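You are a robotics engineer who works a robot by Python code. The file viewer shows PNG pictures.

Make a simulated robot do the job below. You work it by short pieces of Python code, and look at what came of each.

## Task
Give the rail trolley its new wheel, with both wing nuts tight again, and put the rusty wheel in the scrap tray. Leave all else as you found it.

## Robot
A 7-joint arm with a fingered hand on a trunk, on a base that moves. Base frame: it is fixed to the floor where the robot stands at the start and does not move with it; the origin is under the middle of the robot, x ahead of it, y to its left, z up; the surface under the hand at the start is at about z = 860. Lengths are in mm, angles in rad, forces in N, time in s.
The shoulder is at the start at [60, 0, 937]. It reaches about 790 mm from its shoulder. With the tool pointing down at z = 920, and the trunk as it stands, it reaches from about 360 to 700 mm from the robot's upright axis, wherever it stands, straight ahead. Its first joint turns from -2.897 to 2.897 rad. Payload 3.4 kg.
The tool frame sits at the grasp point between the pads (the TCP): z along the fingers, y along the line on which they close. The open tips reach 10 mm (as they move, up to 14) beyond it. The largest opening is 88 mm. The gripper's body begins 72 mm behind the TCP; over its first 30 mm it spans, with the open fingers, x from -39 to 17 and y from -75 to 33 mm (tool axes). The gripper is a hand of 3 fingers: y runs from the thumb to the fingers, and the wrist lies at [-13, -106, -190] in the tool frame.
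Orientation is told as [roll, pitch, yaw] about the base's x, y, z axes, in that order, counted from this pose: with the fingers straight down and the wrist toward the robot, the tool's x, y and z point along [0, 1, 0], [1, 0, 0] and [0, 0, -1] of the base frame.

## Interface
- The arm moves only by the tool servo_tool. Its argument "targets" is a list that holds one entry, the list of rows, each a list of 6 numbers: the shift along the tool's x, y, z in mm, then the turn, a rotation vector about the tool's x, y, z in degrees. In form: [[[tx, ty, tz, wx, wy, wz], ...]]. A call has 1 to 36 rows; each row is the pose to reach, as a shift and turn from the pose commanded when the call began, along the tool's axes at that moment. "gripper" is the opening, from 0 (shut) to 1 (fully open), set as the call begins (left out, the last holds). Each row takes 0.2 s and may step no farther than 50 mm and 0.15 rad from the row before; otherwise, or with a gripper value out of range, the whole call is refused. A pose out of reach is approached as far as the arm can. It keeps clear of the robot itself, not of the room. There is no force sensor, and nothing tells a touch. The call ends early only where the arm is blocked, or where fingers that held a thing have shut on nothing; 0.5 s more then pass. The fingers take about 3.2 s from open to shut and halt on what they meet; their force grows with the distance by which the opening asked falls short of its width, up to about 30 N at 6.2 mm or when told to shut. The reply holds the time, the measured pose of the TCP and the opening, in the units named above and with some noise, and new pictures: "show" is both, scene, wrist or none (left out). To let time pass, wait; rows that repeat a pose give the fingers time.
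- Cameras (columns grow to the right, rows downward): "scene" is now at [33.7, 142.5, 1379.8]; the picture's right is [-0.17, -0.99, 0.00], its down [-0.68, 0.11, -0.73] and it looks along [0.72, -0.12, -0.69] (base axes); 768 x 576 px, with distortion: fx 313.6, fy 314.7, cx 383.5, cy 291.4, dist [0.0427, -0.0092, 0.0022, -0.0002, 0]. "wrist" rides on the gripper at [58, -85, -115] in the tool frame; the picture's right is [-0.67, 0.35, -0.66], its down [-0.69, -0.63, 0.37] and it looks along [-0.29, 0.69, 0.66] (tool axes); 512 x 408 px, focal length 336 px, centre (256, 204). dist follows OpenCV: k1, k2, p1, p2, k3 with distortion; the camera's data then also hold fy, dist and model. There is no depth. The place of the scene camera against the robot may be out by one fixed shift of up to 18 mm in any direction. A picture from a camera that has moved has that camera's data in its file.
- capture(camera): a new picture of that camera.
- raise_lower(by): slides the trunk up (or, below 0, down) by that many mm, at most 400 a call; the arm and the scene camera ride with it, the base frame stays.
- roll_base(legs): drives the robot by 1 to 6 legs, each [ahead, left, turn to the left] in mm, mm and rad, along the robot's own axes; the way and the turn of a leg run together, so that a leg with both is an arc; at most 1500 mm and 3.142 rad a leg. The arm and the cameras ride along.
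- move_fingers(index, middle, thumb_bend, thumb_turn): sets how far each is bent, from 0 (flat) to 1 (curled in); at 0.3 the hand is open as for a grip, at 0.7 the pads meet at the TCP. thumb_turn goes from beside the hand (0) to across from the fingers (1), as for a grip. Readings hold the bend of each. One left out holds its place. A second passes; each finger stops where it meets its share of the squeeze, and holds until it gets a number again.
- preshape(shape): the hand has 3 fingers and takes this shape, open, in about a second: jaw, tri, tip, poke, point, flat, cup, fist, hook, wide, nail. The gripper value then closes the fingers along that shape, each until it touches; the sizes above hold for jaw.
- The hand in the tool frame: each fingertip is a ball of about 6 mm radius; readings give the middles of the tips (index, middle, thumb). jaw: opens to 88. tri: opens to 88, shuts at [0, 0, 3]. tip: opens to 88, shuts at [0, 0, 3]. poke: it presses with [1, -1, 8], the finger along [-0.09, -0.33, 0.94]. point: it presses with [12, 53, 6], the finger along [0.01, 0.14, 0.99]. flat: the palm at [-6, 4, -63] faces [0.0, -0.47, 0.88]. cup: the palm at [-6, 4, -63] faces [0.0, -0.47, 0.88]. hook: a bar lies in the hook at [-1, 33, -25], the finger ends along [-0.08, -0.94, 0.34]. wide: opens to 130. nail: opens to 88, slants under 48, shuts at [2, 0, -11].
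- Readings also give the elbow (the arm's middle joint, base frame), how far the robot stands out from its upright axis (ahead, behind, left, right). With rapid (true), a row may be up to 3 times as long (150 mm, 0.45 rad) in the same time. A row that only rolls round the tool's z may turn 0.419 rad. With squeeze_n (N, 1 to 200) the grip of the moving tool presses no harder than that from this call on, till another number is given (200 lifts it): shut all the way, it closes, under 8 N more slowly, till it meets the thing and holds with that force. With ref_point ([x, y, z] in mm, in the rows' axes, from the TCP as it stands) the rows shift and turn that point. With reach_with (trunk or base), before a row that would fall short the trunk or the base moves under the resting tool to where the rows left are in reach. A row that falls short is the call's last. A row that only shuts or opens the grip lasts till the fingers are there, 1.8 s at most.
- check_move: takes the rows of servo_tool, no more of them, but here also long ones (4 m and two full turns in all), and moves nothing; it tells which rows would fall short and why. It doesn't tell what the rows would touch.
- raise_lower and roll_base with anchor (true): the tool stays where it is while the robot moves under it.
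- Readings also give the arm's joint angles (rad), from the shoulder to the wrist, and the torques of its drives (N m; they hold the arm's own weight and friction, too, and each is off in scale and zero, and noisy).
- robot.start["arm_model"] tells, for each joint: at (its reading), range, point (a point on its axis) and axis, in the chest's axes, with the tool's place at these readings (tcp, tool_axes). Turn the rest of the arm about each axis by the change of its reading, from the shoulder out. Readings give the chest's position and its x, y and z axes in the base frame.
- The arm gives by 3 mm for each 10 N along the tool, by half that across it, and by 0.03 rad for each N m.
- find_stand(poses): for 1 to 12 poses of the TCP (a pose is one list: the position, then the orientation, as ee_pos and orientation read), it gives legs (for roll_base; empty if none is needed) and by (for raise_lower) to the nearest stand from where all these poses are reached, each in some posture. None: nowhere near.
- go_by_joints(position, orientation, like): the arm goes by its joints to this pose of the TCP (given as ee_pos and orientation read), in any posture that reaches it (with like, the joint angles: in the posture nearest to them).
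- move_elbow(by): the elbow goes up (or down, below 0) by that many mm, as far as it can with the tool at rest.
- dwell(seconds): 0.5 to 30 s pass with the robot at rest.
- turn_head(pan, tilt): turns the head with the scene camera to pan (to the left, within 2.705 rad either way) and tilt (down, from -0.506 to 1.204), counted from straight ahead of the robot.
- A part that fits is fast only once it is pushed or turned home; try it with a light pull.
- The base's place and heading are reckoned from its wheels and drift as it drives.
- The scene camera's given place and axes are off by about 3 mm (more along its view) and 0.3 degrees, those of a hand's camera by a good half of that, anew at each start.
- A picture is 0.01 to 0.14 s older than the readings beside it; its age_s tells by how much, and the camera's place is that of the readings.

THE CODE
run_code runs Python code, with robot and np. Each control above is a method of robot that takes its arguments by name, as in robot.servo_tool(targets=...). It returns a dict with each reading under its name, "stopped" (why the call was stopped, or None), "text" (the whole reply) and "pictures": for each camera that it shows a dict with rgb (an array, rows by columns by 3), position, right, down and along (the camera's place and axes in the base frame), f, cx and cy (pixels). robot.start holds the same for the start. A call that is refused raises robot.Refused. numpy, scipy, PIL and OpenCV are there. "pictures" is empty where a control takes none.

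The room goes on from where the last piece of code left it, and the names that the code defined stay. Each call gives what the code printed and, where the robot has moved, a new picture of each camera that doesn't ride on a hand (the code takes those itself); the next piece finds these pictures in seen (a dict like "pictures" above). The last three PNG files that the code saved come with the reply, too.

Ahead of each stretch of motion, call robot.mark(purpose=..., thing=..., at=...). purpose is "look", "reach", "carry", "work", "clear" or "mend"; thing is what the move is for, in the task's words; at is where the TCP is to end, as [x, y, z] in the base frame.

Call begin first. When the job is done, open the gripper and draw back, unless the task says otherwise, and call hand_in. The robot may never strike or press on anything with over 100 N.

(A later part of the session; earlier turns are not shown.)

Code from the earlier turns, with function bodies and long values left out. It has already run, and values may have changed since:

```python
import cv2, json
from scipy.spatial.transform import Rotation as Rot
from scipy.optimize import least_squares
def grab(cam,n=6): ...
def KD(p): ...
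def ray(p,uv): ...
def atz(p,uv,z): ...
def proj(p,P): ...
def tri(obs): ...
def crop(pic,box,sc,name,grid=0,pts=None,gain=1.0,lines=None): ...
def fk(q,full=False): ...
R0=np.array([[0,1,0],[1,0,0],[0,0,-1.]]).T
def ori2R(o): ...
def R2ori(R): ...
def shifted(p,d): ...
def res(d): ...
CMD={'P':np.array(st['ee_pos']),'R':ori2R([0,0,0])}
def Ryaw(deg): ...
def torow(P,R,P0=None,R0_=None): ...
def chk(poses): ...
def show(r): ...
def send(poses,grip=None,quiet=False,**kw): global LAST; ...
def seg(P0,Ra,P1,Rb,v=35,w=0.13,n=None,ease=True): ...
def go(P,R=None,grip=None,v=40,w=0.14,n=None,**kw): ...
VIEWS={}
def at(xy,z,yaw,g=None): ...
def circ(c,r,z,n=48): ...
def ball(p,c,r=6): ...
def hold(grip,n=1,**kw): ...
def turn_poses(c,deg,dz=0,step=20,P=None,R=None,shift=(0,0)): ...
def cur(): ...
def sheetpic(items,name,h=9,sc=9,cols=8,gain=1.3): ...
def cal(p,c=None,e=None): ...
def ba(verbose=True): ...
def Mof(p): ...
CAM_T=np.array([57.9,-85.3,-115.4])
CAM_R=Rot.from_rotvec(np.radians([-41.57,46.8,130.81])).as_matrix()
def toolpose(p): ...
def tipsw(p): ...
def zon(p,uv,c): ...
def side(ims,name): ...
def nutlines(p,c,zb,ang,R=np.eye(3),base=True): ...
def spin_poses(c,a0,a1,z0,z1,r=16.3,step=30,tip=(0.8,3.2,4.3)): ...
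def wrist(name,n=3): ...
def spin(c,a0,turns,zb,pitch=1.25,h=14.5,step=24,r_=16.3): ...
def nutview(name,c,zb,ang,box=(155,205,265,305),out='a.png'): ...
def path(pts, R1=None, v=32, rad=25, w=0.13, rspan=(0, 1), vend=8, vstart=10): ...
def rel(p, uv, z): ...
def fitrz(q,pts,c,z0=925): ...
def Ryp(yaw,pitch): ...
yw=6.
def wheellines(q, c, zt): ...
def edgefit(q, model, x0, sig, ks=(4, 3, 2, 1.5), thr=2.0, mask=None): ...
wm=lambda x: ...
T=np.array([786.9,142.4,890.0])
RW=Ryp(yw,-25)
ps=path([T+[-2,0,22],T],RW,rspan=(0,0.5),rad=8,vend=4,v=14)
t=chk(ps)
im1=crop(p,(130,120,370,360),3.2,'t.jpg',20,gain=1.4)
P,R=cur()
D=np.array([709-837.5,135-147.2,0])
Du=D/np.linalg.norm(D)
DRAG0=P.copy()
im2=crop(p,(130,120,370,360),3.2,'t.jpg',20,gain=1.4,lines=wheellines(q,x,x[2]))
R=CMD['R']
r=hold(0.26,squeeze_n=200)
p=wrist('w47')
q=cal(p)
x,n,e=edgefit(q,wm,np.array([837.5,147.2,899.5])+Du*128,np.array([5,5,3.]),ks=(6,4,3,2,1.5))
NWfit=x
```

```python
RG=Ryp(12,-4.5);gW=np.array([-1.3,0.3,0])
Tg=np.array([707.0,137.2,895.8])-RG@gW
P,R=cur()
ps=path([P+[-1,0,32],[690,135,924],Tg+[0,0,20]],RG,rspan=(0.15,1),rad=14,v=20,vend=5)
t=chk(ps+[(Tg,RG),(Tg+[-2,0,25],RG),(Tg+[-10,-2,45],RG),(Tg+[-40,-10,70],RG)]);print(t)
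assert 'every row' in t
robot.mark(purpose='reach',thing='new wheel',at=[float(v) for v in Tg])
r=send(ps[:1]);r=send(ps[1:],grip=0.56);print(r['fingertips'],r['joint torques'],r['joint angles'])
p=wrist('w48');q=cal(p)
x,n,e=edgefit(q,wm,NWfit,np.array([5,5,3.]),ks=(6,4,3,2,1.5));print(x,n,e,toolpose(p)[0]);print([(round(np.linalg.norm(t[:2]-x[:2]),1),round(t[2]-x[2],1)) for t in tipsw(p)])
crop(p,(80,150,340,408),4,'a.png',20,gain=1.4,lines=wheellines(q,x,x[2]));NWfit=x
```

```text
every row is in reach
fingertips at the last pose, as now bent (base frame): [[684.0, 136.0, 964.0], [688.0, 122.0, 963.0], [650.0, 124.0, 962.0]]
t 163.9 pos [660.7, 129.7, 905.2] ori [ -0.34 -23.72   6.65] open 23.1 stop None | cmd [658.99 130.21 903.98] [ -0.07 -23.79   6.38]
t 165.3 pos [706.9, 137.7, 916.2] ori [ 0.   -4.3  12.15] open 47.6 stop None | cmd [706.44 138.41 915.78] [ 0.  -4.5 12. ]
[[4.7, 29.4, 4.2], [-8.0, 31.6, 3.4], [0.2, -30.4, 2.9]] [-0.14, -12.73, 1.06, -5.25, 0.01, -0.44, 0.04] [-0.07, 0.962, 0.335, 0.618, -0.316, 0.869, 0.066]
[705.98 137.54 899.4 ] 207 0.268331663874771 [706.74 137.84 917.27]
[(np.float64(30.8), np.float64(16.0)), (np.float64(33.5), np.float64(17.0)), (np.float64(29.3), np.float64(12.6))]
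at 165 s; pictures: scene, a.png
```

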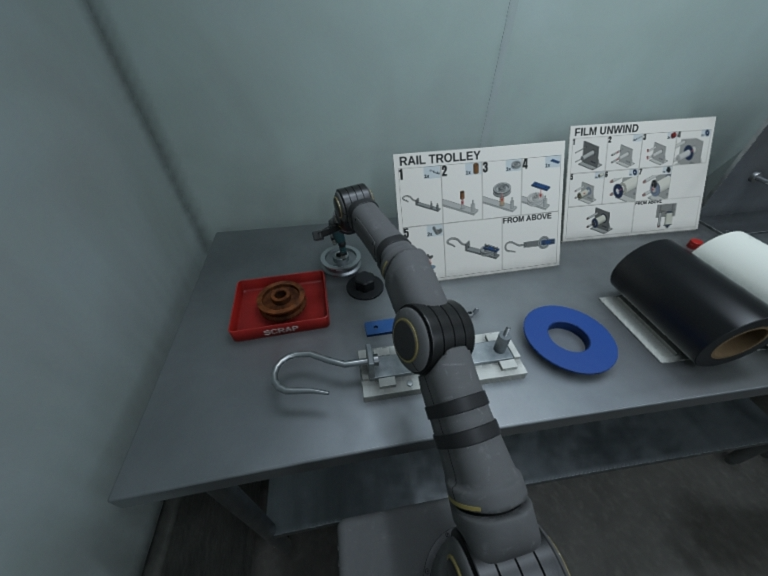

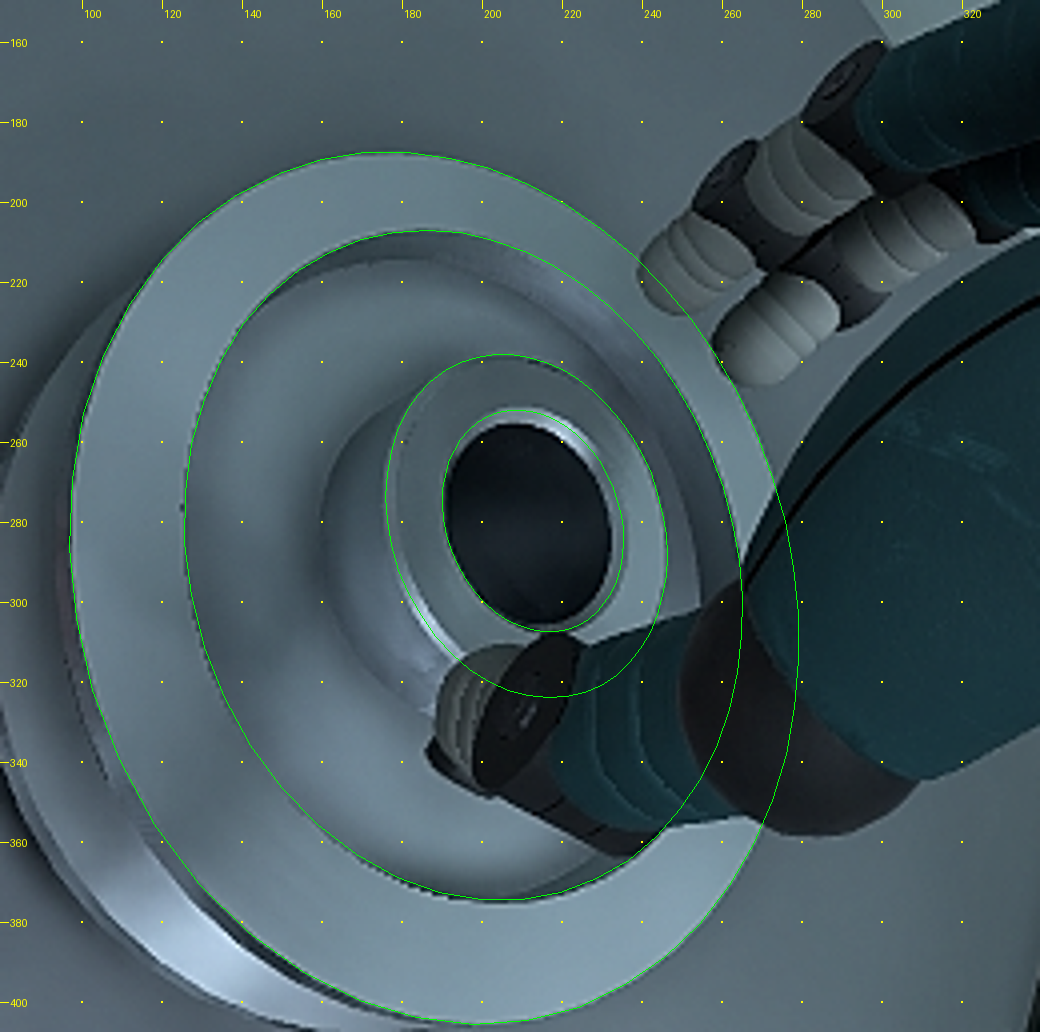

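```python
r=go(CMD['P']+[-1.2,0.8,-20.3],n=3);print(r['joint torques'])
r=hold(0.0);print(r['fingertips'],r['joint torques'])
def toolcam(p):
    q=dict(p);M=CAM_R;q['position']=CAM_T.copy();q['right'],q['down'],q['along']=M.T;return cal(q)
def wm_tool(x):
    # x: hub top centre in tool frame, tilt about tool x,y (deg)
    Q=Rot.from_rotvec(np.radians([x[3],x[4],0])).as_matrix()
    return [circ((0,0),r_,d,120)@Q.T+x[:3] for r_,d in((52.4,6.5),(41.1,6.5),(20.7,0),(13.7,0))]
def wheel_in_hand(p,x0):
    q=toolcam(p);x,n,e=edgefit(q,wm_tool,x0,np.array([4,4,3,4,4.]),ks=(5,3,2,1.5))
    Q=Rot.from_rotvec(np.radians([x[3],x[4],0])).as_matrix();R=toolpose(p)[1];print('in hand',x,n,round(e,2),'axis lean (deg, base x,y)',np.degrees((R@Q[:,2])[:2]))
    return x,crop(p,(90,140,330,408),3.2,'t.jpg',20,gain=1.4,lines=[proj(q,L) for L in wm_tool(x)])
xo,_=wheel_in_hand(VIEWS['w37'],[-1.5,0,-3.5,0,0]);xo,_=wheel_in_hand(VIEWS['w39'],xo)
p=wrist('w49');xw,im1=wheel_in_hand(p,[-1.3,0.3,-3.5,4.5,0])
assert 22<r['opening']<45
robot.mark(purpose='carry',thing='new wheel',at=[364,-68,928])
P,R=cur()
r=send([(P+d,R) for d in ([0,0,3],[0,0,9],[-1,0,17],[-2,0,25])]);print(r['fingertips'],r['joint torques'])
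p=wrist('w50');xw,im2=wheel_in_hand(p,xw)
side([im1,im2],'a.png')
```

```text
t 166.5 pos [706.3, 137.2, 897.3] ori [-0.17 -4.41 12.09] open 47.7 stop None | cmd [705.24 139.21 895.48] [ 0.  -4.5 12. ]
[-0.09, -11.61, 1.15, -3.71, 0.05, -0.13, 0.04]
t 167.9 pos [707.4, 138.2, 897.3] ori [-0.06 -4.35 12.15] open 29.9 stop None | cmd [705.24 139.21 895.48] [ 0.  -4.5 12. ]
[[5.3, 21.4, 2.6], [-10.7, 22.4, 3.2], [-0.6, -23.9, 2.2]] [0.43, -11.48, 0.31, -4.82, -0.31, -0.23, 0.06]
in hand [-2.2   0.3  -3.5   0.37  0.14] 330 0.42 axis lean (deg, base x,y) [-0.3  -0.01]
in hand [-3.28  0.41 -2.41  0.07  1.63] 313 0.47 axis lean (deg, base x,y) [0.02 1.47]
in hand [-1.54  0.37 -3.22  4.42 -0.3 ] 339 0.42 axis lean (deg, base x,y) [-0.04 -0.4 ]
t 170.0 pos [704.4, 138.0, 920.5] ori [-0.11 -4.47 12.09] open 26.6 stop None | cmd [703.24 139.21 920.48] [ 0.  -4.5 12. ]
[[3.3, 21.8, 2.8], [-10.2, 20.9, 3.5], [-0.3, -24.9, 2.8]] [-0.19, -18.97, 1.71, -9.03, 0.03, -1.36, 0.11]
in hand [-2.13 -0.61 -1.98  3.19  0.12] 338 0.41 axis lean (deg, base x,y) [1.19 0.31]
at 170 s; pictures: scene, a.png
```

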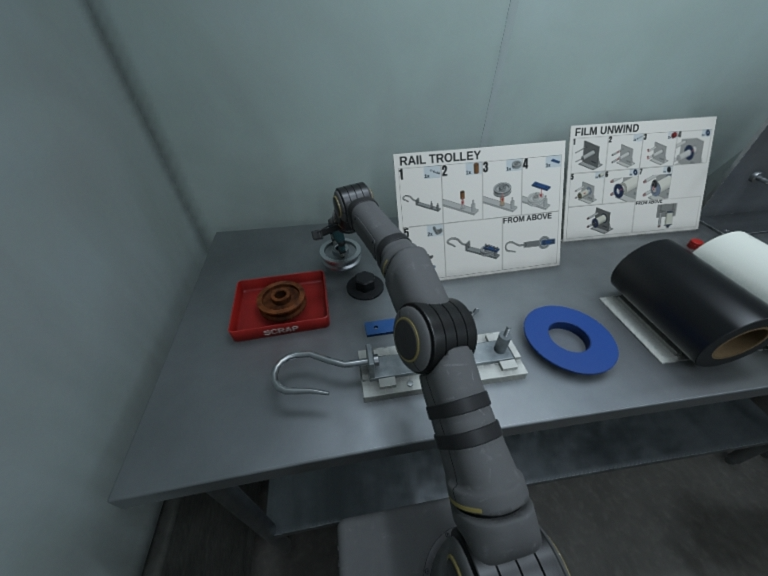

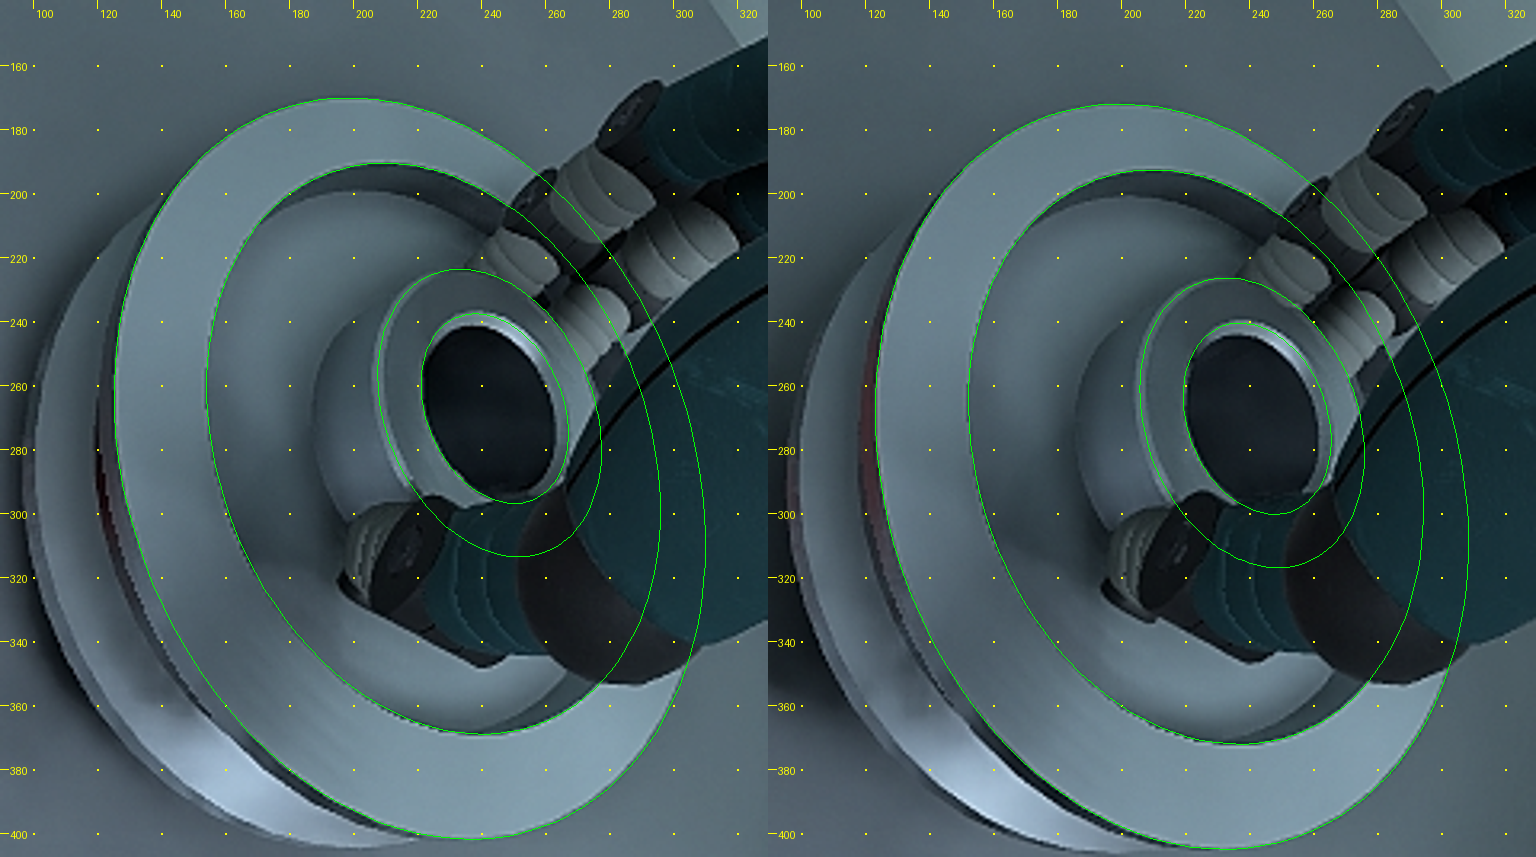

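```python
RI=Ryp(0,-3.2);P,R=cur()
Ta=np.array([364.5,-66.9,1009])
ps=path([P+[-10,-2,26],[600,95,1010],[400,-45,1012],Ta],RI,rspan=(0.1,0.9),rad=40,v=32,vstart=8,vend=4)
t=chk(ps);print(t);assert 'every row' in t
r=send(ps);print(r['fingertips'],r['joint torques'],r['joint angles'])
p=wrist('w51');xw,im1=wheel_in_hand(p,xw);print(toolpose(p)[0])
side([crop(p,(0,0,512,408),1.7,'t.jpg',40,gain=1.2),crop(VIEWS['w39'],(0,0,512,408),1.7,'t.jpg',40,gain=1.2)],'a.png')
```

```text
every row is in reach
fingertips at the last pose, as now bent (base frame): [[387.0, -64.0, 1007.0], [387.0, -78.0, 1006.0], [341.0, -68.0, 1005.0]]
t 174.7 pos [365.7, -68.3, 1009.1] ori [ 0.17 -3.44  0.11] open 25.9 stop None | cmd [ 364.5  -66.9 1009. ] [-0.  -3.2 -0. ]
[[3.3, 21.8, 2.8], [-9.9, 22.1, 4.3], [-0.7, -24.4, 2.4]] [-0.37, -3.55, -0.22, -9.03, 0.76, -1.23, 0.14] [0.403, -0.545, -0.002, 2.176, 0.339, 0.876, -0.536]
in hand [-2.88 -0.47 -1.97  3.15  0.23] 329 0.37 axis lean (deg, base x,y) [0.25 0.31]
[ 365.42  -67.11 1010.19]
at 175 s; pictures: scene, a.png
```

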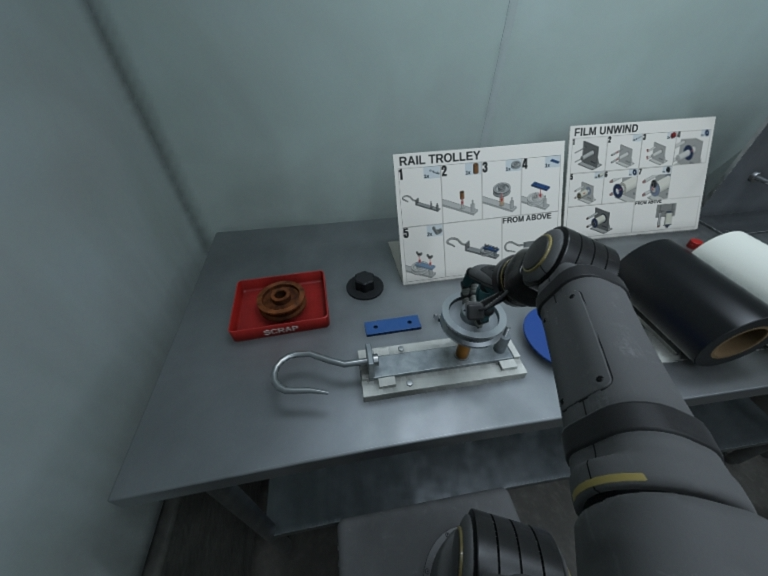

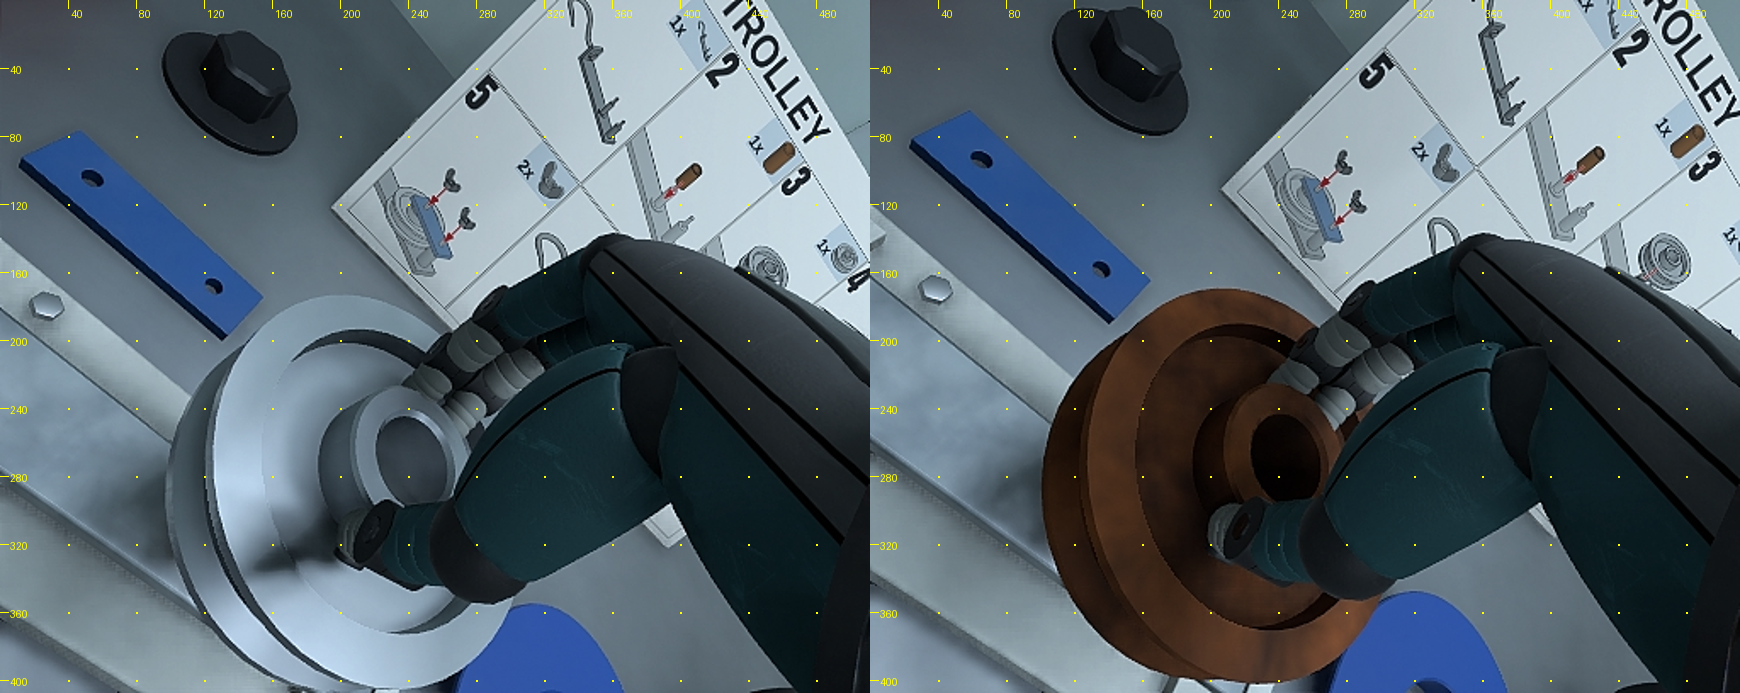

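```python
r=send(path([[364.2,-66.4,974]],v=12,vstart=6,vend=4));print(r['joint torques'])
def gray(p): return cv2.cvtColor(p['rgbf'].astype(np.float32),cv2.COLOR_RGB2GRAY)
def match(ref,new,uv,z,h=12,sr=8):
    X=atz(ref,uv,z);c=np.round(proj(new,X)[0]).astype(int)
    if c.min()<h+sr or c[0]>511-h-sr or c[1]>407-h-sr: return None
    cs=np.float32([[-h,-h],[h,-h],[h,h],[-h,h]]);src=np.float32([proj(ref,atz(new,tuple(c+d),z))[0] for d in cs])
    H=cv2.getPerspectiveTransform(cs+h,src);T=cv2.warpPerspective(gray(ref),H,(2*h+1,2*h+1),flags=cv2.INTER_CUBIC|cv2.WARP_INVERSE_MAP)
    I=gray(new)[c[1]-h-sr:c[1]+h+sr+1,c[0]-h-sr:c[0]+h+sr+1];m=cv2.matchTemplate(I,T,cv2.TM_CCOEFF_NORMED);j,i=np.unravel_index(m.argmax(),m.shape)
    if min(i,j)==0 or max(i,j)==2*sr: return None
    sub=lambda a,b,c_:0.5*(a-c_)/(a-2*b+c_)
    return X,proj(new,X)[0]+[i-sr+sub(*m[j,i-1:i+2]),j-sr+sub(*m[j-1:j+2,i])],m.max()
def locate(p,refs):
    q=cal(p);ms=[m for ref,fs in refs for uv,z in fs for m in [match(ref,q,uv,z)] if m is not None and m[2]>0.8]
    f=least_squares(lambda e:np.r_[np.concatenate([proj(cal(p,e=e),X)[0]-uv for X,uv,_ in ms])/0.25,e[:3]/1.5,e[3:]/0.1],np.zeros(6),loss='soft_l1')
    print('locate',len(ms),f.x,'res px',np.abs(f.fun[:-6]).max()*.25)
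    P,R=toolpose(p);Q=Rot.from_rotvec(np.radians(f.x[3:])).as_matrix();return cal(p,e=f.x),p['tcp']+Q@(P-p['tcp'])+f.x[:3],Q@R
ref36=cal(VIEWS['w36']);ax36=atz(ref36,(214.3,275.5),957.7)
p=wrist('w52');xw,im1=wheel_in_hand(p,xw)
side([crop(p,(0,0,512,408),1.8,'t.jpg',40,gain=1.2),crop(VIEWS['w36'],(0,0,512,408),1.8,'t.jpg',40,gain=1.2)],'a.png')
```

```text
t 175.9 pos [365.8, -68.1, 972.9] ori [ 0.17 -3.44  0.11] open 25.9 stop None | cmd [364.2 -66.4 974. ] [-0.  -3.2 -0. ]
[-0.38, -4.4, -0.07, -8.84, 0.76, -1.2, 0.13]
in hand [-2.86 -0.48 -1.91  3.15  0.45] 325 0.28 axis lean (deg, base x,y) [0.37 0.56]
at 176 s; pictures: scene, a.png
```

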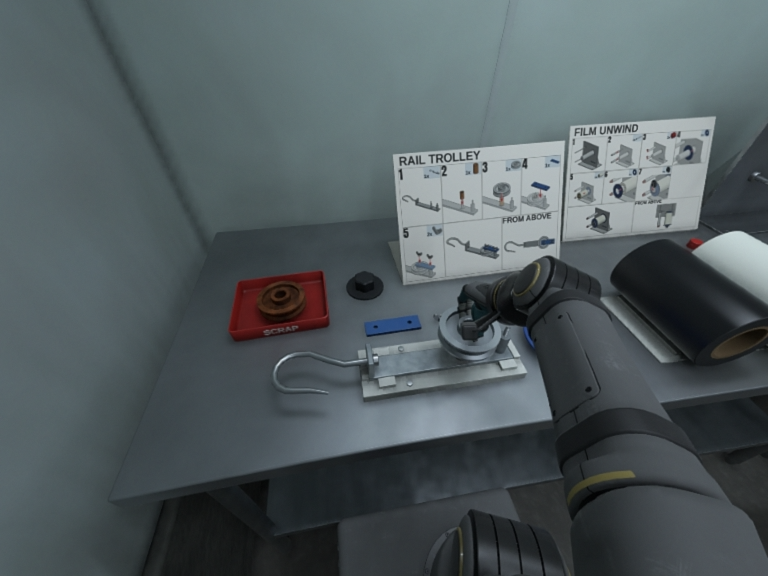

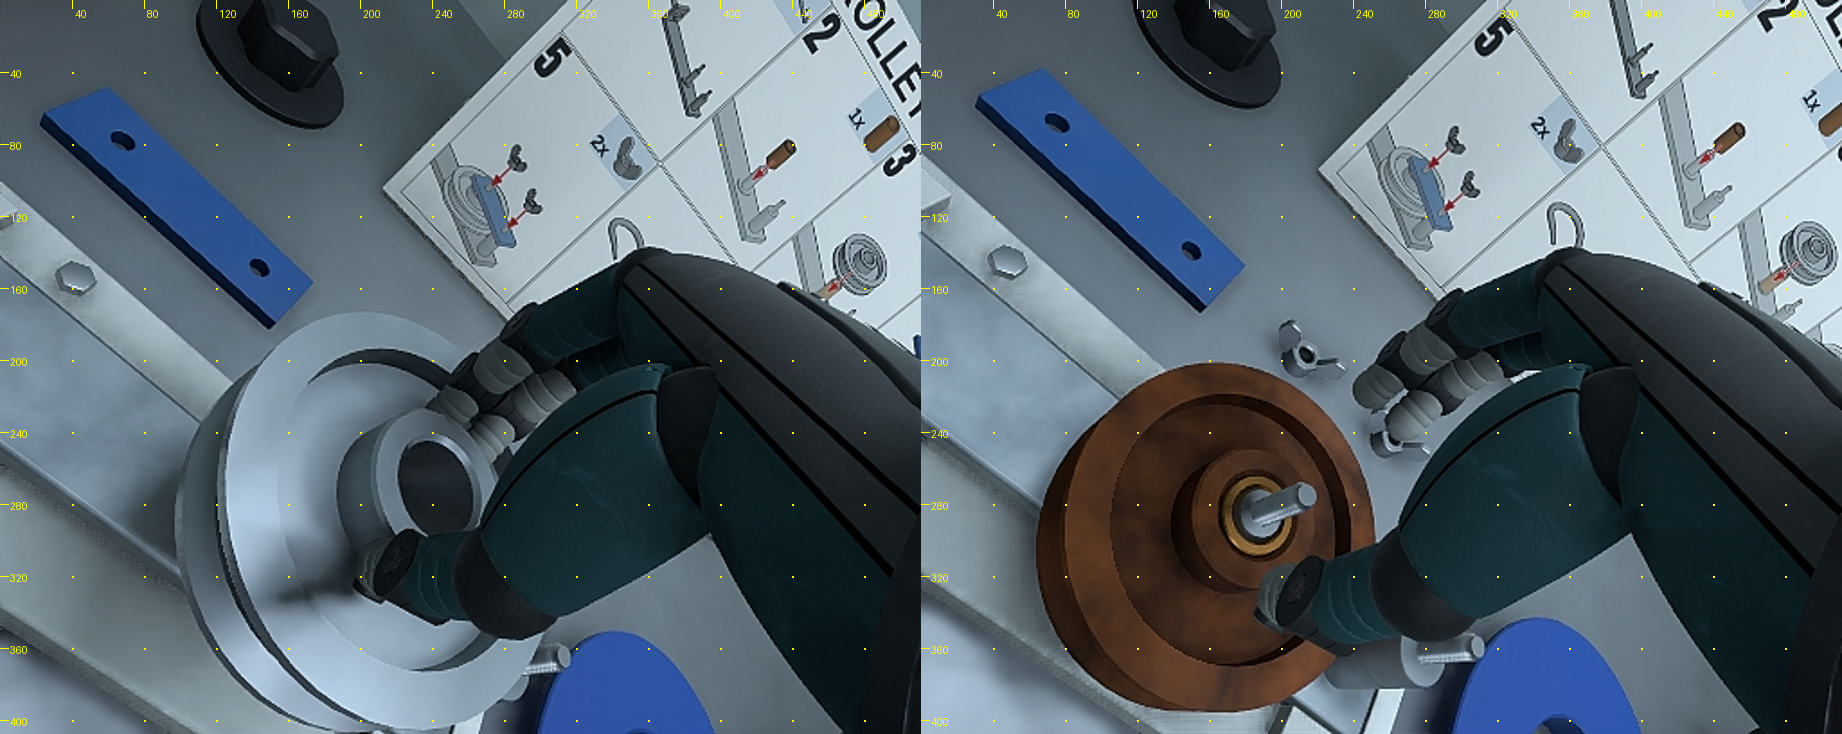

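```python
F36=[((48,145),885),((75,68),868.3),((150,139),868.3),((156,170),868),((178,148),868.3),((226,95),866),((33,57),868),((308,359),957.7)]
q,Pt,Rt=locate(p,[(ref36,F36)])
Q=Rot.from_rotvec(np.radians([xw[3],xw[4],0])).as_matrix()
top=Pt+Rt@xw[:3];bot=Pt+Rt@(xw[:3]+Q[:,2]*38.5)
print('axle',ax36,'top',top,'bot',bot,'err',bot[:2]-ax36[:2])
sB=edgefit(ref36,lambda x:[circ(x,3.0,957.7,24)],atz(ref36,(309,359),957.7)[:2],np.array([3,3.]),ks=(2,1.5))[0];sB2=edgefit(q,lambda x:[circ(x,3.0,957.7,24)],sB,np.array([3,3.]),ks=(2,1.5))[0];print(sB,sB2)
```

```text
locate 8 [1.59 0.89 1.08 0.05 0.09 0.11] res px 0.5673077097594614
axle [364.99 -68.8  957.7 ] top [365.27 -69.56 977.4 ] bot [365.45 -69.15 938.91] err [ 0.46 -0.35]
[ 365.63 -143.99] [ 365.71 -143.91]
at 176 s; pictures: none, as the robot has not moved
```

```python
R=CMD['R'];xy=[363.85,-66.1]
r=send([(np.array(xy+[z]),R) for z in (971,968,965,962,958)]);print(r['joint torques'])
if r['joint torques'][3]<-7.3:
    r=send([(np.array([363.9,-66.0,z]),R) for z in (953,946,939,933,929,926.5)]);print(r['joint torques'],r['fingertips'])
p=wrist('w53');xw2,im1=wheel_in_hand(p,xw);im1.save('a.png')
```

```text
t 177.3 pos [365.6, -66.4, 958.5] ori [ 0.17 -3.44  0.11] open 25.9 stop None | cmd [363.85 -66.1  958.  ] [-0.  -3.2 -0. ]
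[-0.22, -4.26, -0.34, -8.76, 0.75, -1.17, 0.12]
t 179.0 pos [365.4, -66.9, 928.8] ori [ 0.06 -3.5   0.  ] open 26.0 stop None | cmd [363.9 -66.  926.5] [-0.  -3.2 -0. ]
[0.64, -1.67, -0.51, -5.92, -0.14, -0.34, 0.06] [[3.3, 21.8, 2.8], [-9.9, 22.1, 4.3], [-2.5, -24.0, 1.6]]
in hand [-3.42 -0.19 -2.62  3.79  0.01] 312 0.38 axis lean (deg, base x,y) [-0.33  0.05]
at 179 s; pictures: scene, a.png
```

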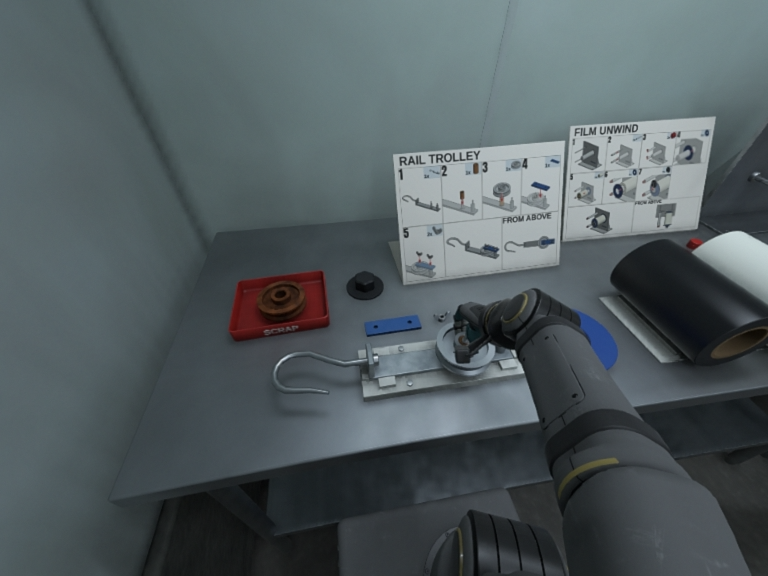

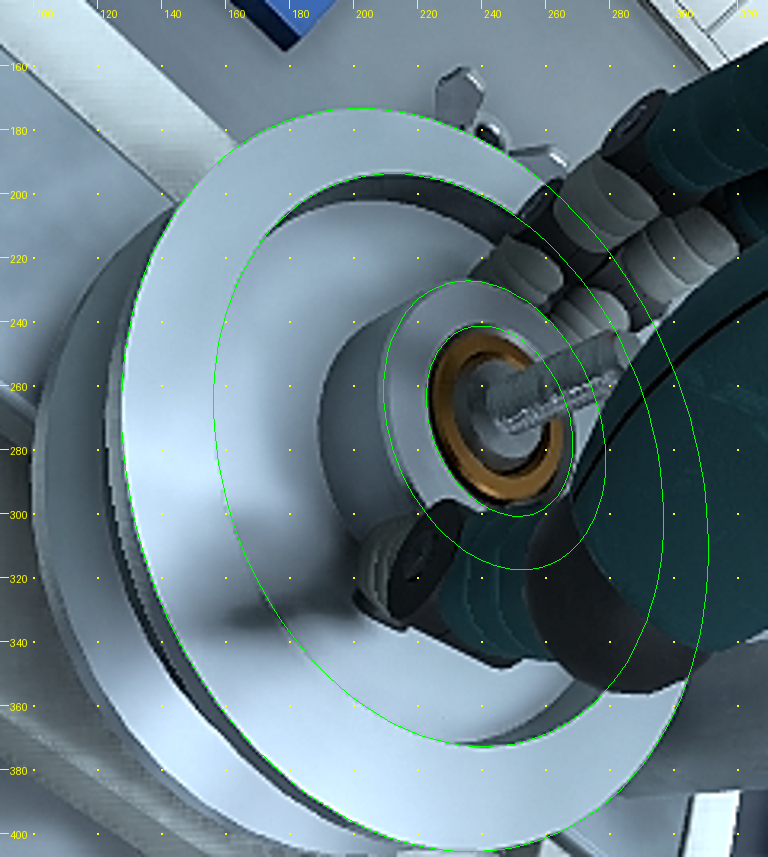

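```python
robot.mark(purpose='clear',thing='new wheel',at=[364,-66,985])
r=hold(0.55)
robot.mark(purpose='reach',thing='blue plate',at=[478,45,870])
P=CMD['P']
r=send(path([P+[0,0,62],[477.5,45,985],[477.5,45,888]],0,rspan=(0.15,0.7),rad=22,vstart=6,vend=5),grip=0.58)
def plate_model(x,flip=1):
    # x: centre of the top face, rotation vector (deg); long side along local y
    Q=Rot.from_rotvec(np.radians(x[3:6])).as_matrix();t=np.linspace(-.93,.93,30);o=np.ones(30);z=0*t
    L=[np.stack([17.9*o,60.3*t,z],1),np.stack([-17.9*o,60.3*t,z],1),np.stack([17.9*t,60.3*o,z],1),np.stack([17.9*t,-60.3*o,z],1),np.stack([-17.9*o,60.3*t,z-7.2],1),circ((0,37.6),5,0,30),circ((0,-37.6),5,0,30)]
    return [l@Q.T+x[:3] for l in L]
HANDMASK=[(228,205),(285,150),(512,120),(512,408),(400,408),(390,300),(310,348),(280,366),(235,370),(180,350),(185,305),(215,288),(262,288),(245,255),(228,235)]
p=wrist('w54');q=cal(p)
x,n,e=edgefit(q,plate_model,[479,43,868.3,0,0,0],np.array([4,4,1,.2,.2,3]),ks=(6,4,2,1.5),mask=HANDMASK);print(x,n,e,toolpose(p)[0])
crop(p,(40,130,340,408),3.5,'a.png',20,gain=1.4,lines=[proj(q,L) for L in plate_model(x)])
p0=VIEWS['w32'];x0,n,e=edgefit(cal(p0),plate_model,[364,-106.5,941.8,0,0,0],np.array([4,4,1,.2,.2,3]),ks=(6,4,2,1.5),mask=HANDMASK);print(x0,n,e,x0[:3]-toolpose(p0)[0])
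```

```text
t 180.7 pos [365.0, -69.4, 929.0] ori [ 0.   -3.32  0.06] open 51.2 stop None | cmd [363.9 -66.  926.5] [-0.  -3.2 -0. ]
t 183.8 pos [479.2, 44.3, 887.9] ori [-0.17  0.06 -0.29] open 52.1 stop None | cmd [477.5  45.  888. ] [0. 0. 0.]
[477.51  41.8  867.98   0.18   0.01   1.29] 125 0.21858660718487918 [479.41  44.7  887.63]
[ 364.35 -105.92  941.4     0.21   -0.31    0.16] 120 0.21992079792179023 [-0.9  -1.85 -1.77]
at 184 s; pictures: scene, a.png
```

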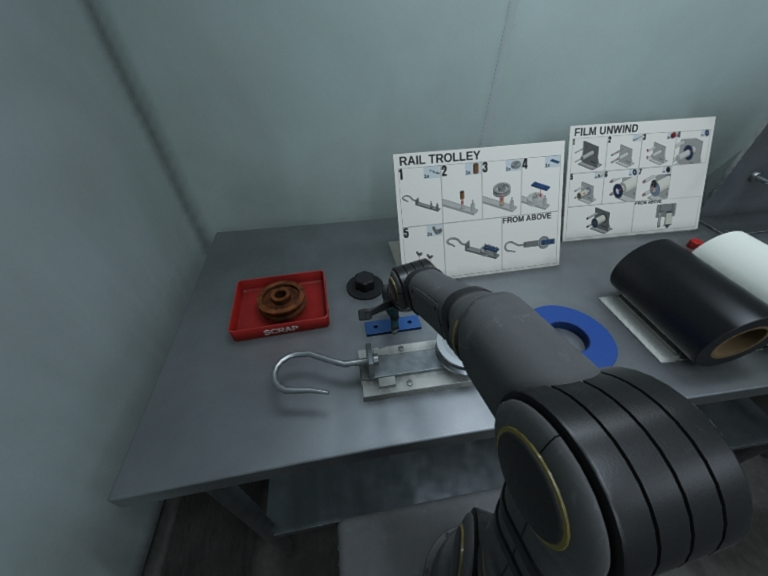

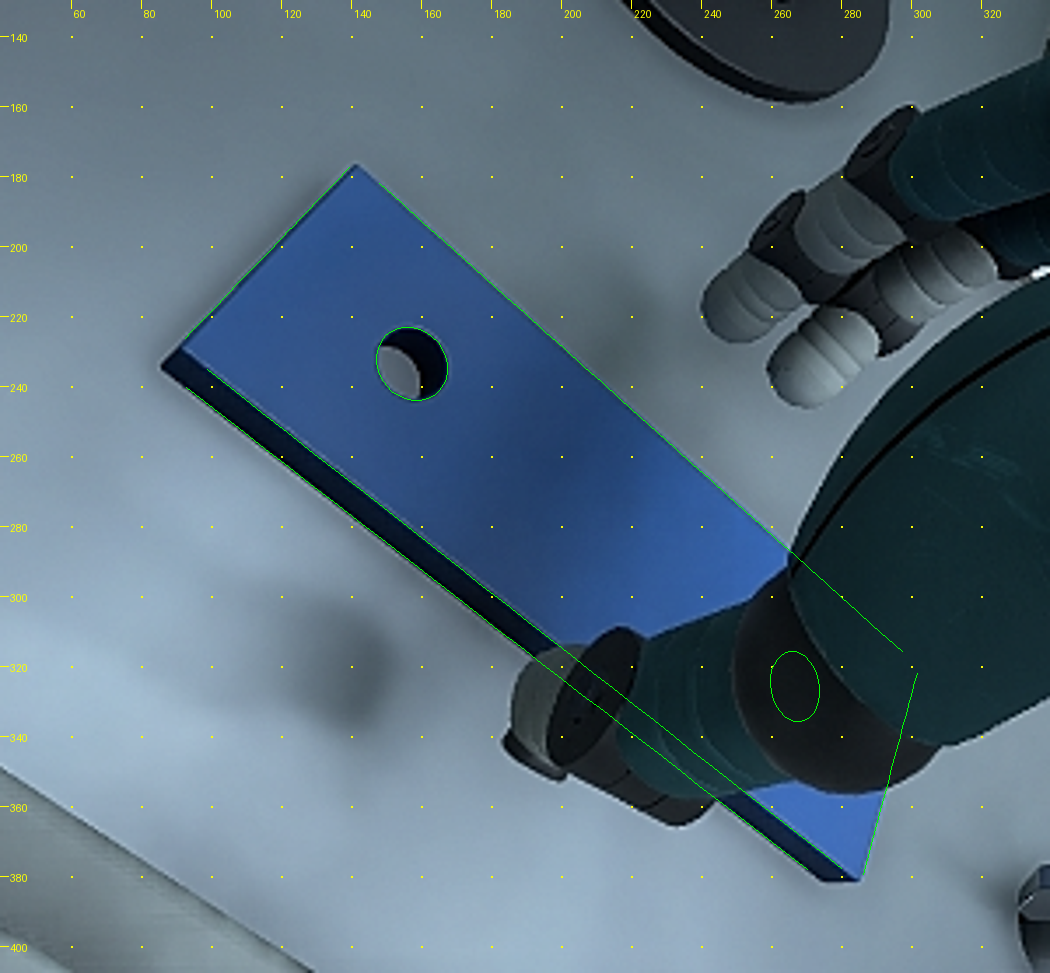

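```python
r=go([476.3,43.9,870.1],1.3,n=3);print(r['joint torques'])
r=hold(0.0,squeeze_n=18);print(r['fingertips'],r['joint torques'])
def plate_in_hand(p,x0):
    # frame: tool frame turned to base-like axes (x=tool y, y=tool x, z=-tool z)
    q=toolcam(p)
    for k in('position','right','down','along'): q[k]=R0@q[k]
    x,n,e=edgefit(q,plate_model,x0,np.array([4,4,1.5,3,3,3]),ks=(6,4,2,1.5),mask=HANDMASK);print('plate in hand',x,n,round(e,2))
    return x,crop(p,(80,130,340,400),3,'t.jpg',20,gain=1.4,lines=[proj(q,L) for L in plate_model(x)])
xp0,_=plate_in_hand(VIEWS['w32'],[-.9,-1.85,-1.8,0,0,0]);plate_in_hand(VIEWS['w33'],xp0)
p=wrist('w55');xp,im1=plate_in_hand(p,xp0)
assert 22<r['opening']<38
robot.mark(purpose='carry',thing='blue plate',at=[364,-106,943])
P,R=cur()
r=send([(P+[0,0,d],R) for d in (3,9,17,25)]);print(r['fingertips'],r['joint torques'])
p=wrist('w56');xp,im2=plate_in_hand(p,xp)
side([im1,im2],'a.png')
```

```text
t 184.9 pos [477.8, 42.7, 870.9] ori [-0.06  0.06  1.26] open 52.1 stop None | cmd [476.3  43.9 870.1] [0.  0.  1.3]
[-0.17, -4.42, -0.05, -4.65, -0.05, -0.44, 0.03]
t 186.6 pos [477.8, 42.8, 870.5] ori [-0.06  0.06  1.26] open 28.4 stop None | cmd [476.3  43.9 870.1] [0.  0.  1.3]
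[[5.6, 19.6, 3.2], [-10.1, 20.0, 3.4], [-0.2, -23.1, 3.0]] [-0.13, -4.75, -0.02, -5.13, -0.02, -0.32, 0.04]
plate in hand [-0.9  -1.85 -1.76  0.33 -0.41  0.02] 120 0.21
plate in hand [-1.35 -1.94 -2.07  0.12  0.34 -0.34] 122 0.23
plate in hand [-1.8  -1.37 -1.84  0.51  0.29 -0.01] 122 0.05
t 187.8 pos [478.5, 43.2, 894.6] ori [-0.17  0.11  1.26] open 27.5 stop None | cmd [476.3  43.9 895.1] [0.  0.  1.3]
[[5.6, 19.6, 3.2], [-10.1, 20.0, 3.4], [-0.2, -23.1, 3.0]] [-0.36, -5.96, -0.28, -6.28, 0.09, -0.56, 0.07]
plate in hand [-1.98 -1.5  -2.32  2.11  0.08 -0.52] 121 0.23
at 188 s; pictures: scene, a.png
```

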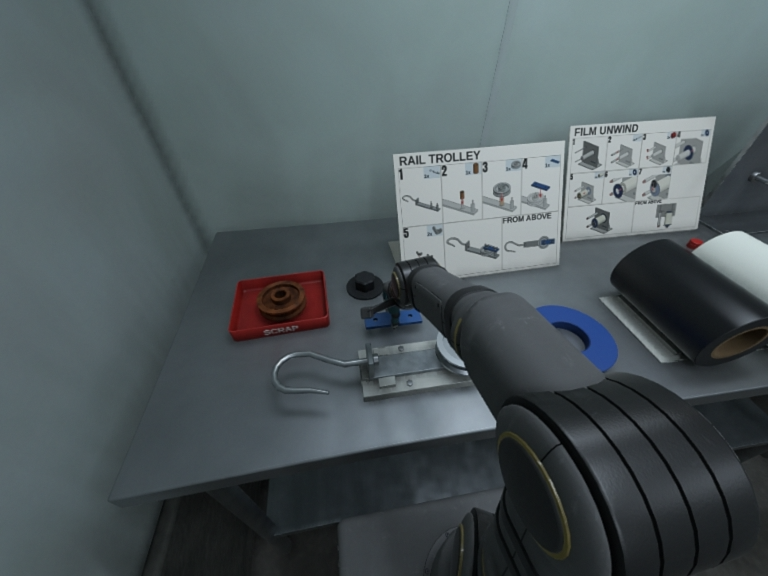

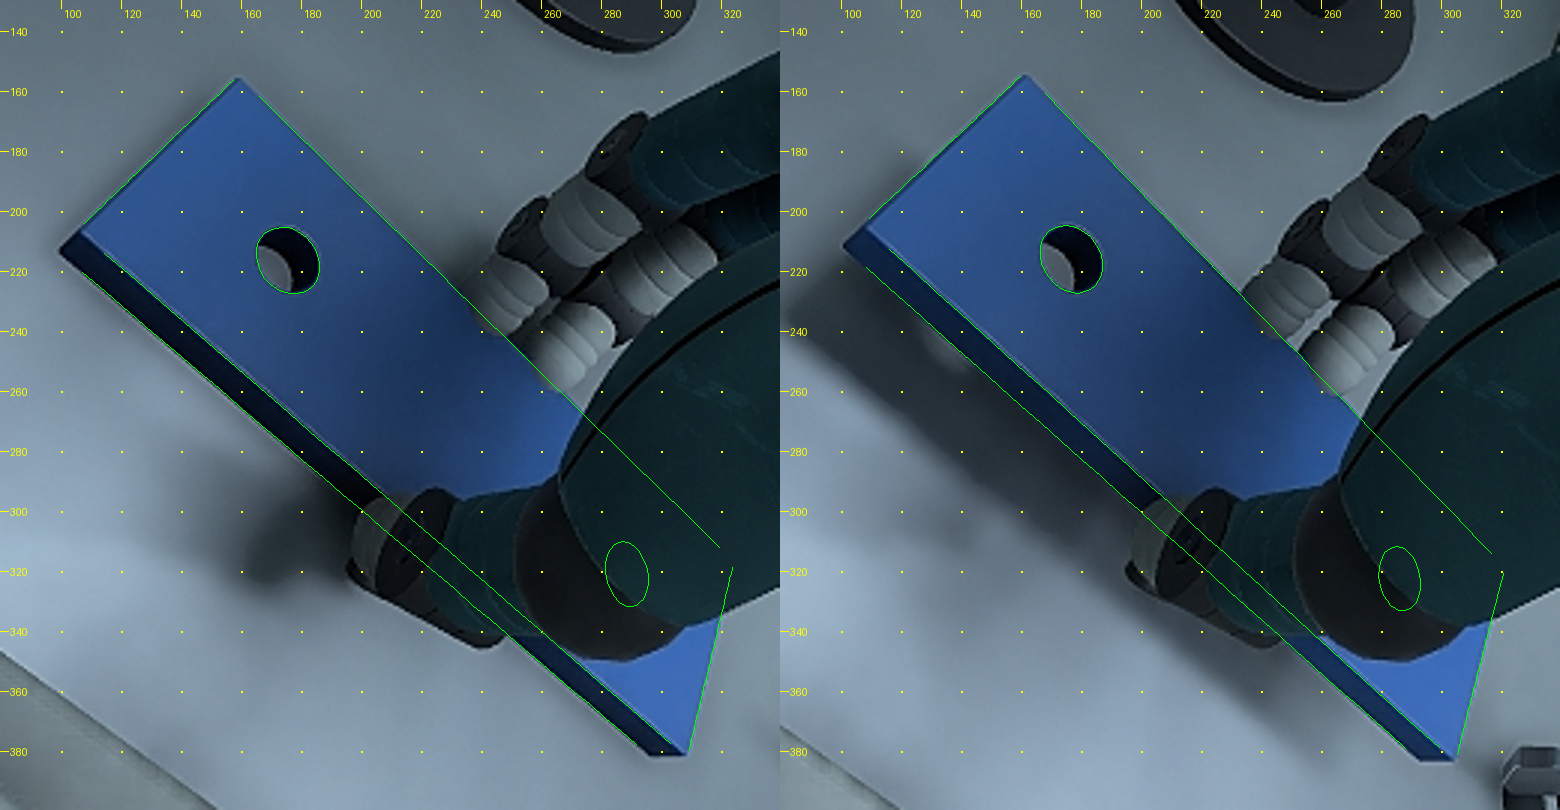

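```python
P=CMD['P'];RP=ori2R(np.radians([-1.5,0,0.5]))
r=send(path([P+[0,0,70],[430,-15,990],[364.6,-105.8,990],[364.6,-105.8,973]],RP,rad=30,v=30,vstart=10,vend=4));print(r['fingertips'],r['joint torques'])
p=wrist('w57');xp,im2=plate_in_hand(p,xp)
ref31=cal(VIEWS['w31']);a31=np.r_[edgefit(ref31,lambda x:[circ(x,3.0,957.7,24)],atz(ref31,(164,222.5),957.7)[:2],np.array([3,3.]),ks=(2,1.5))[0],957.7];b31=a31+[0.45,-75.2,0]
F31=[((187,166),872),((158,384),888),((208,378),888),((260,105),880),((198,68),866),((170,362),888)]
def plate_err(p,xp):
    q,Pt,Rt=locate(p,[(ref31,F31)]);Q=Rt@R0@Rot.from_rotvec(np.radians(xp[3:])).as_matrix();C=Pt+Rt@R0@xp[:3]
    hA=C+Q@[0,37.6,-7.2];hB=C+Q@[0,-37.6,-7.2];print('holeA-stud',hA-a31,'holeB-stud',hB-b31,'rot',np.degrees(Rot.from_matrix(Q).as_rotvec()))
    return q,hA-a31,hB-b31,Q
q,eA,eB,Q=plate_err(p,xp)
crop(p,(40,120,340,408),4,'a.png',20,gain=1.2,lines=[proj(q,L) for L in plate_model([*((a31+b31)/2)[:2],941.8,0,0,0])[5:]]+[proj(q,circ(a31,12,932.1)),proj(q,circ(a31,20.7,932))])
```

```text
t 190.7 pos [366.2, -106.8, 972.7] ori [-1.55 -0.17  0.74] open 27.7 stop None | cmd [ 364.6 -105.8  973. ] [-1.5 -0.   0.5]
[[4.6, 18.4, 2.9], [-10.1, 20.0, 3.4], [-0.2, -23.1, 3.0]] [-0.43, -2.55, 0.15, -5.92, 0.37, -0.54, 0.09]
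plate in hand [-2.06 -1.49 -2.34  2.36  0.03 -0.49] 117 0.2
locate 5 [-1.61 -0.58  1.04 -0.03  0.03  0.07] res px 0.26408669881300284
holeA-stud [-0.8  -0.81  7.43] holeB-stud [-0.78 -0.8   6.28] rot [ 0.87 -0.08  0.36]
at 191 s; pictures: scene, a.png
```

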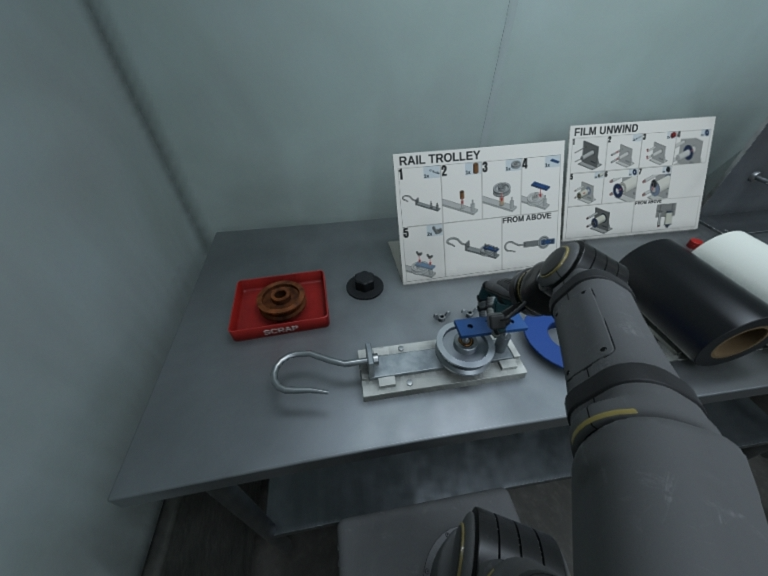

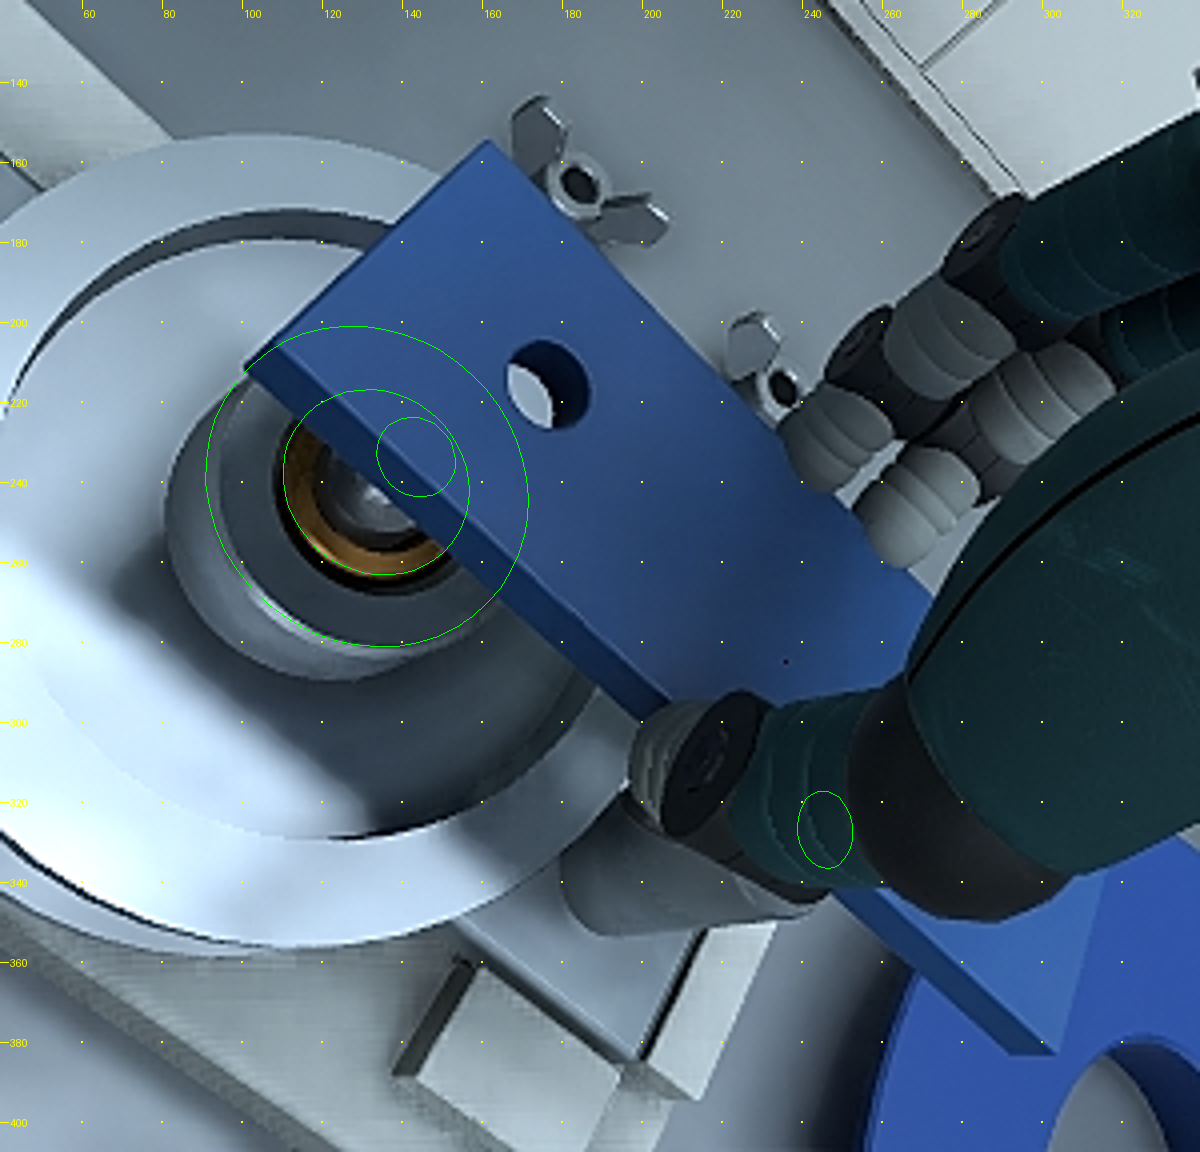

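```python
P=CMD['P']+[0.7,0.7,0];RP=ori2R(np.radians([-2.1,0,0.4]))
r=send([(P+[0,0,-d],RP) for d in (2,5,8,11,14)]);print(r['fingertips'],r['joint torques'])
p=wrist('w58');xp2,im2=plate_in_hand(p,xp)
q,eA,eB,Q=plate_err(p,xp2)
if abs(xp2[2]-xp[2])<1 and abs(xp2[3]-xp[3])<2 and max(eA[2],eB[2])<-4:
    r=send([(P+[0,0,-d],RP) for d in (18,23,27,29.5,30.5)]);print(r['fingertips'],r['joint torques'])
    p=wrist('w59');xp2,im3=plate_in_hand(p,xp);side([im2,im3],'a.png')
else: im2.save('a.png')
```

```text
t 192.2 pos [366.4, -105.7, 959.8] ori [-1.95  0.    0.17] open 27.7 stop None | cmd [ 365.3 -105.1  959. ] [-2.1  0.   0.4]
[[4.6, 18.4, 2.9], [-9.5, 19.8, 3.9], [-0.2, -23.1, 3.0]] [-0.42, -2.73, -0.14, -5.95, 0.42, -0.53, 0.06]
plate in hand [-2.13 -1.32 -2.29  2.33  0.03 -0.1 ] 116 0.22
locate 6 [-0.17  0.34  0.11 -0.01  0.03  0.07] res px 0.27362140119936385
holeA-stud [-0.39 -0.04 -6.97] holeB-stud [-0.62 -0.04 -7.4 ] rot [ 0.33 -0.06  0.17]
t 193.4 pos [365.9, -106.1, 944.3] ori [-1.95  0.    0.17] open 27.7 stop None | cmd [ 365.3 -105.1  942.5] [-2.1  0.   0.4]
[[4.6, 18.4, 2.9], [-9.5, 19.8, 3.9], [-0.2, -23.1, 3.0]] [-0.32, -2.05, -0.06, -5.35, 0.26, -0.42, 0.07]
plate in hand [-2.12 -1.31 -2.27  2.27 -0.03 -0.1 ] 109 0.24
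at 193 s; pictures: scene, a.png
```

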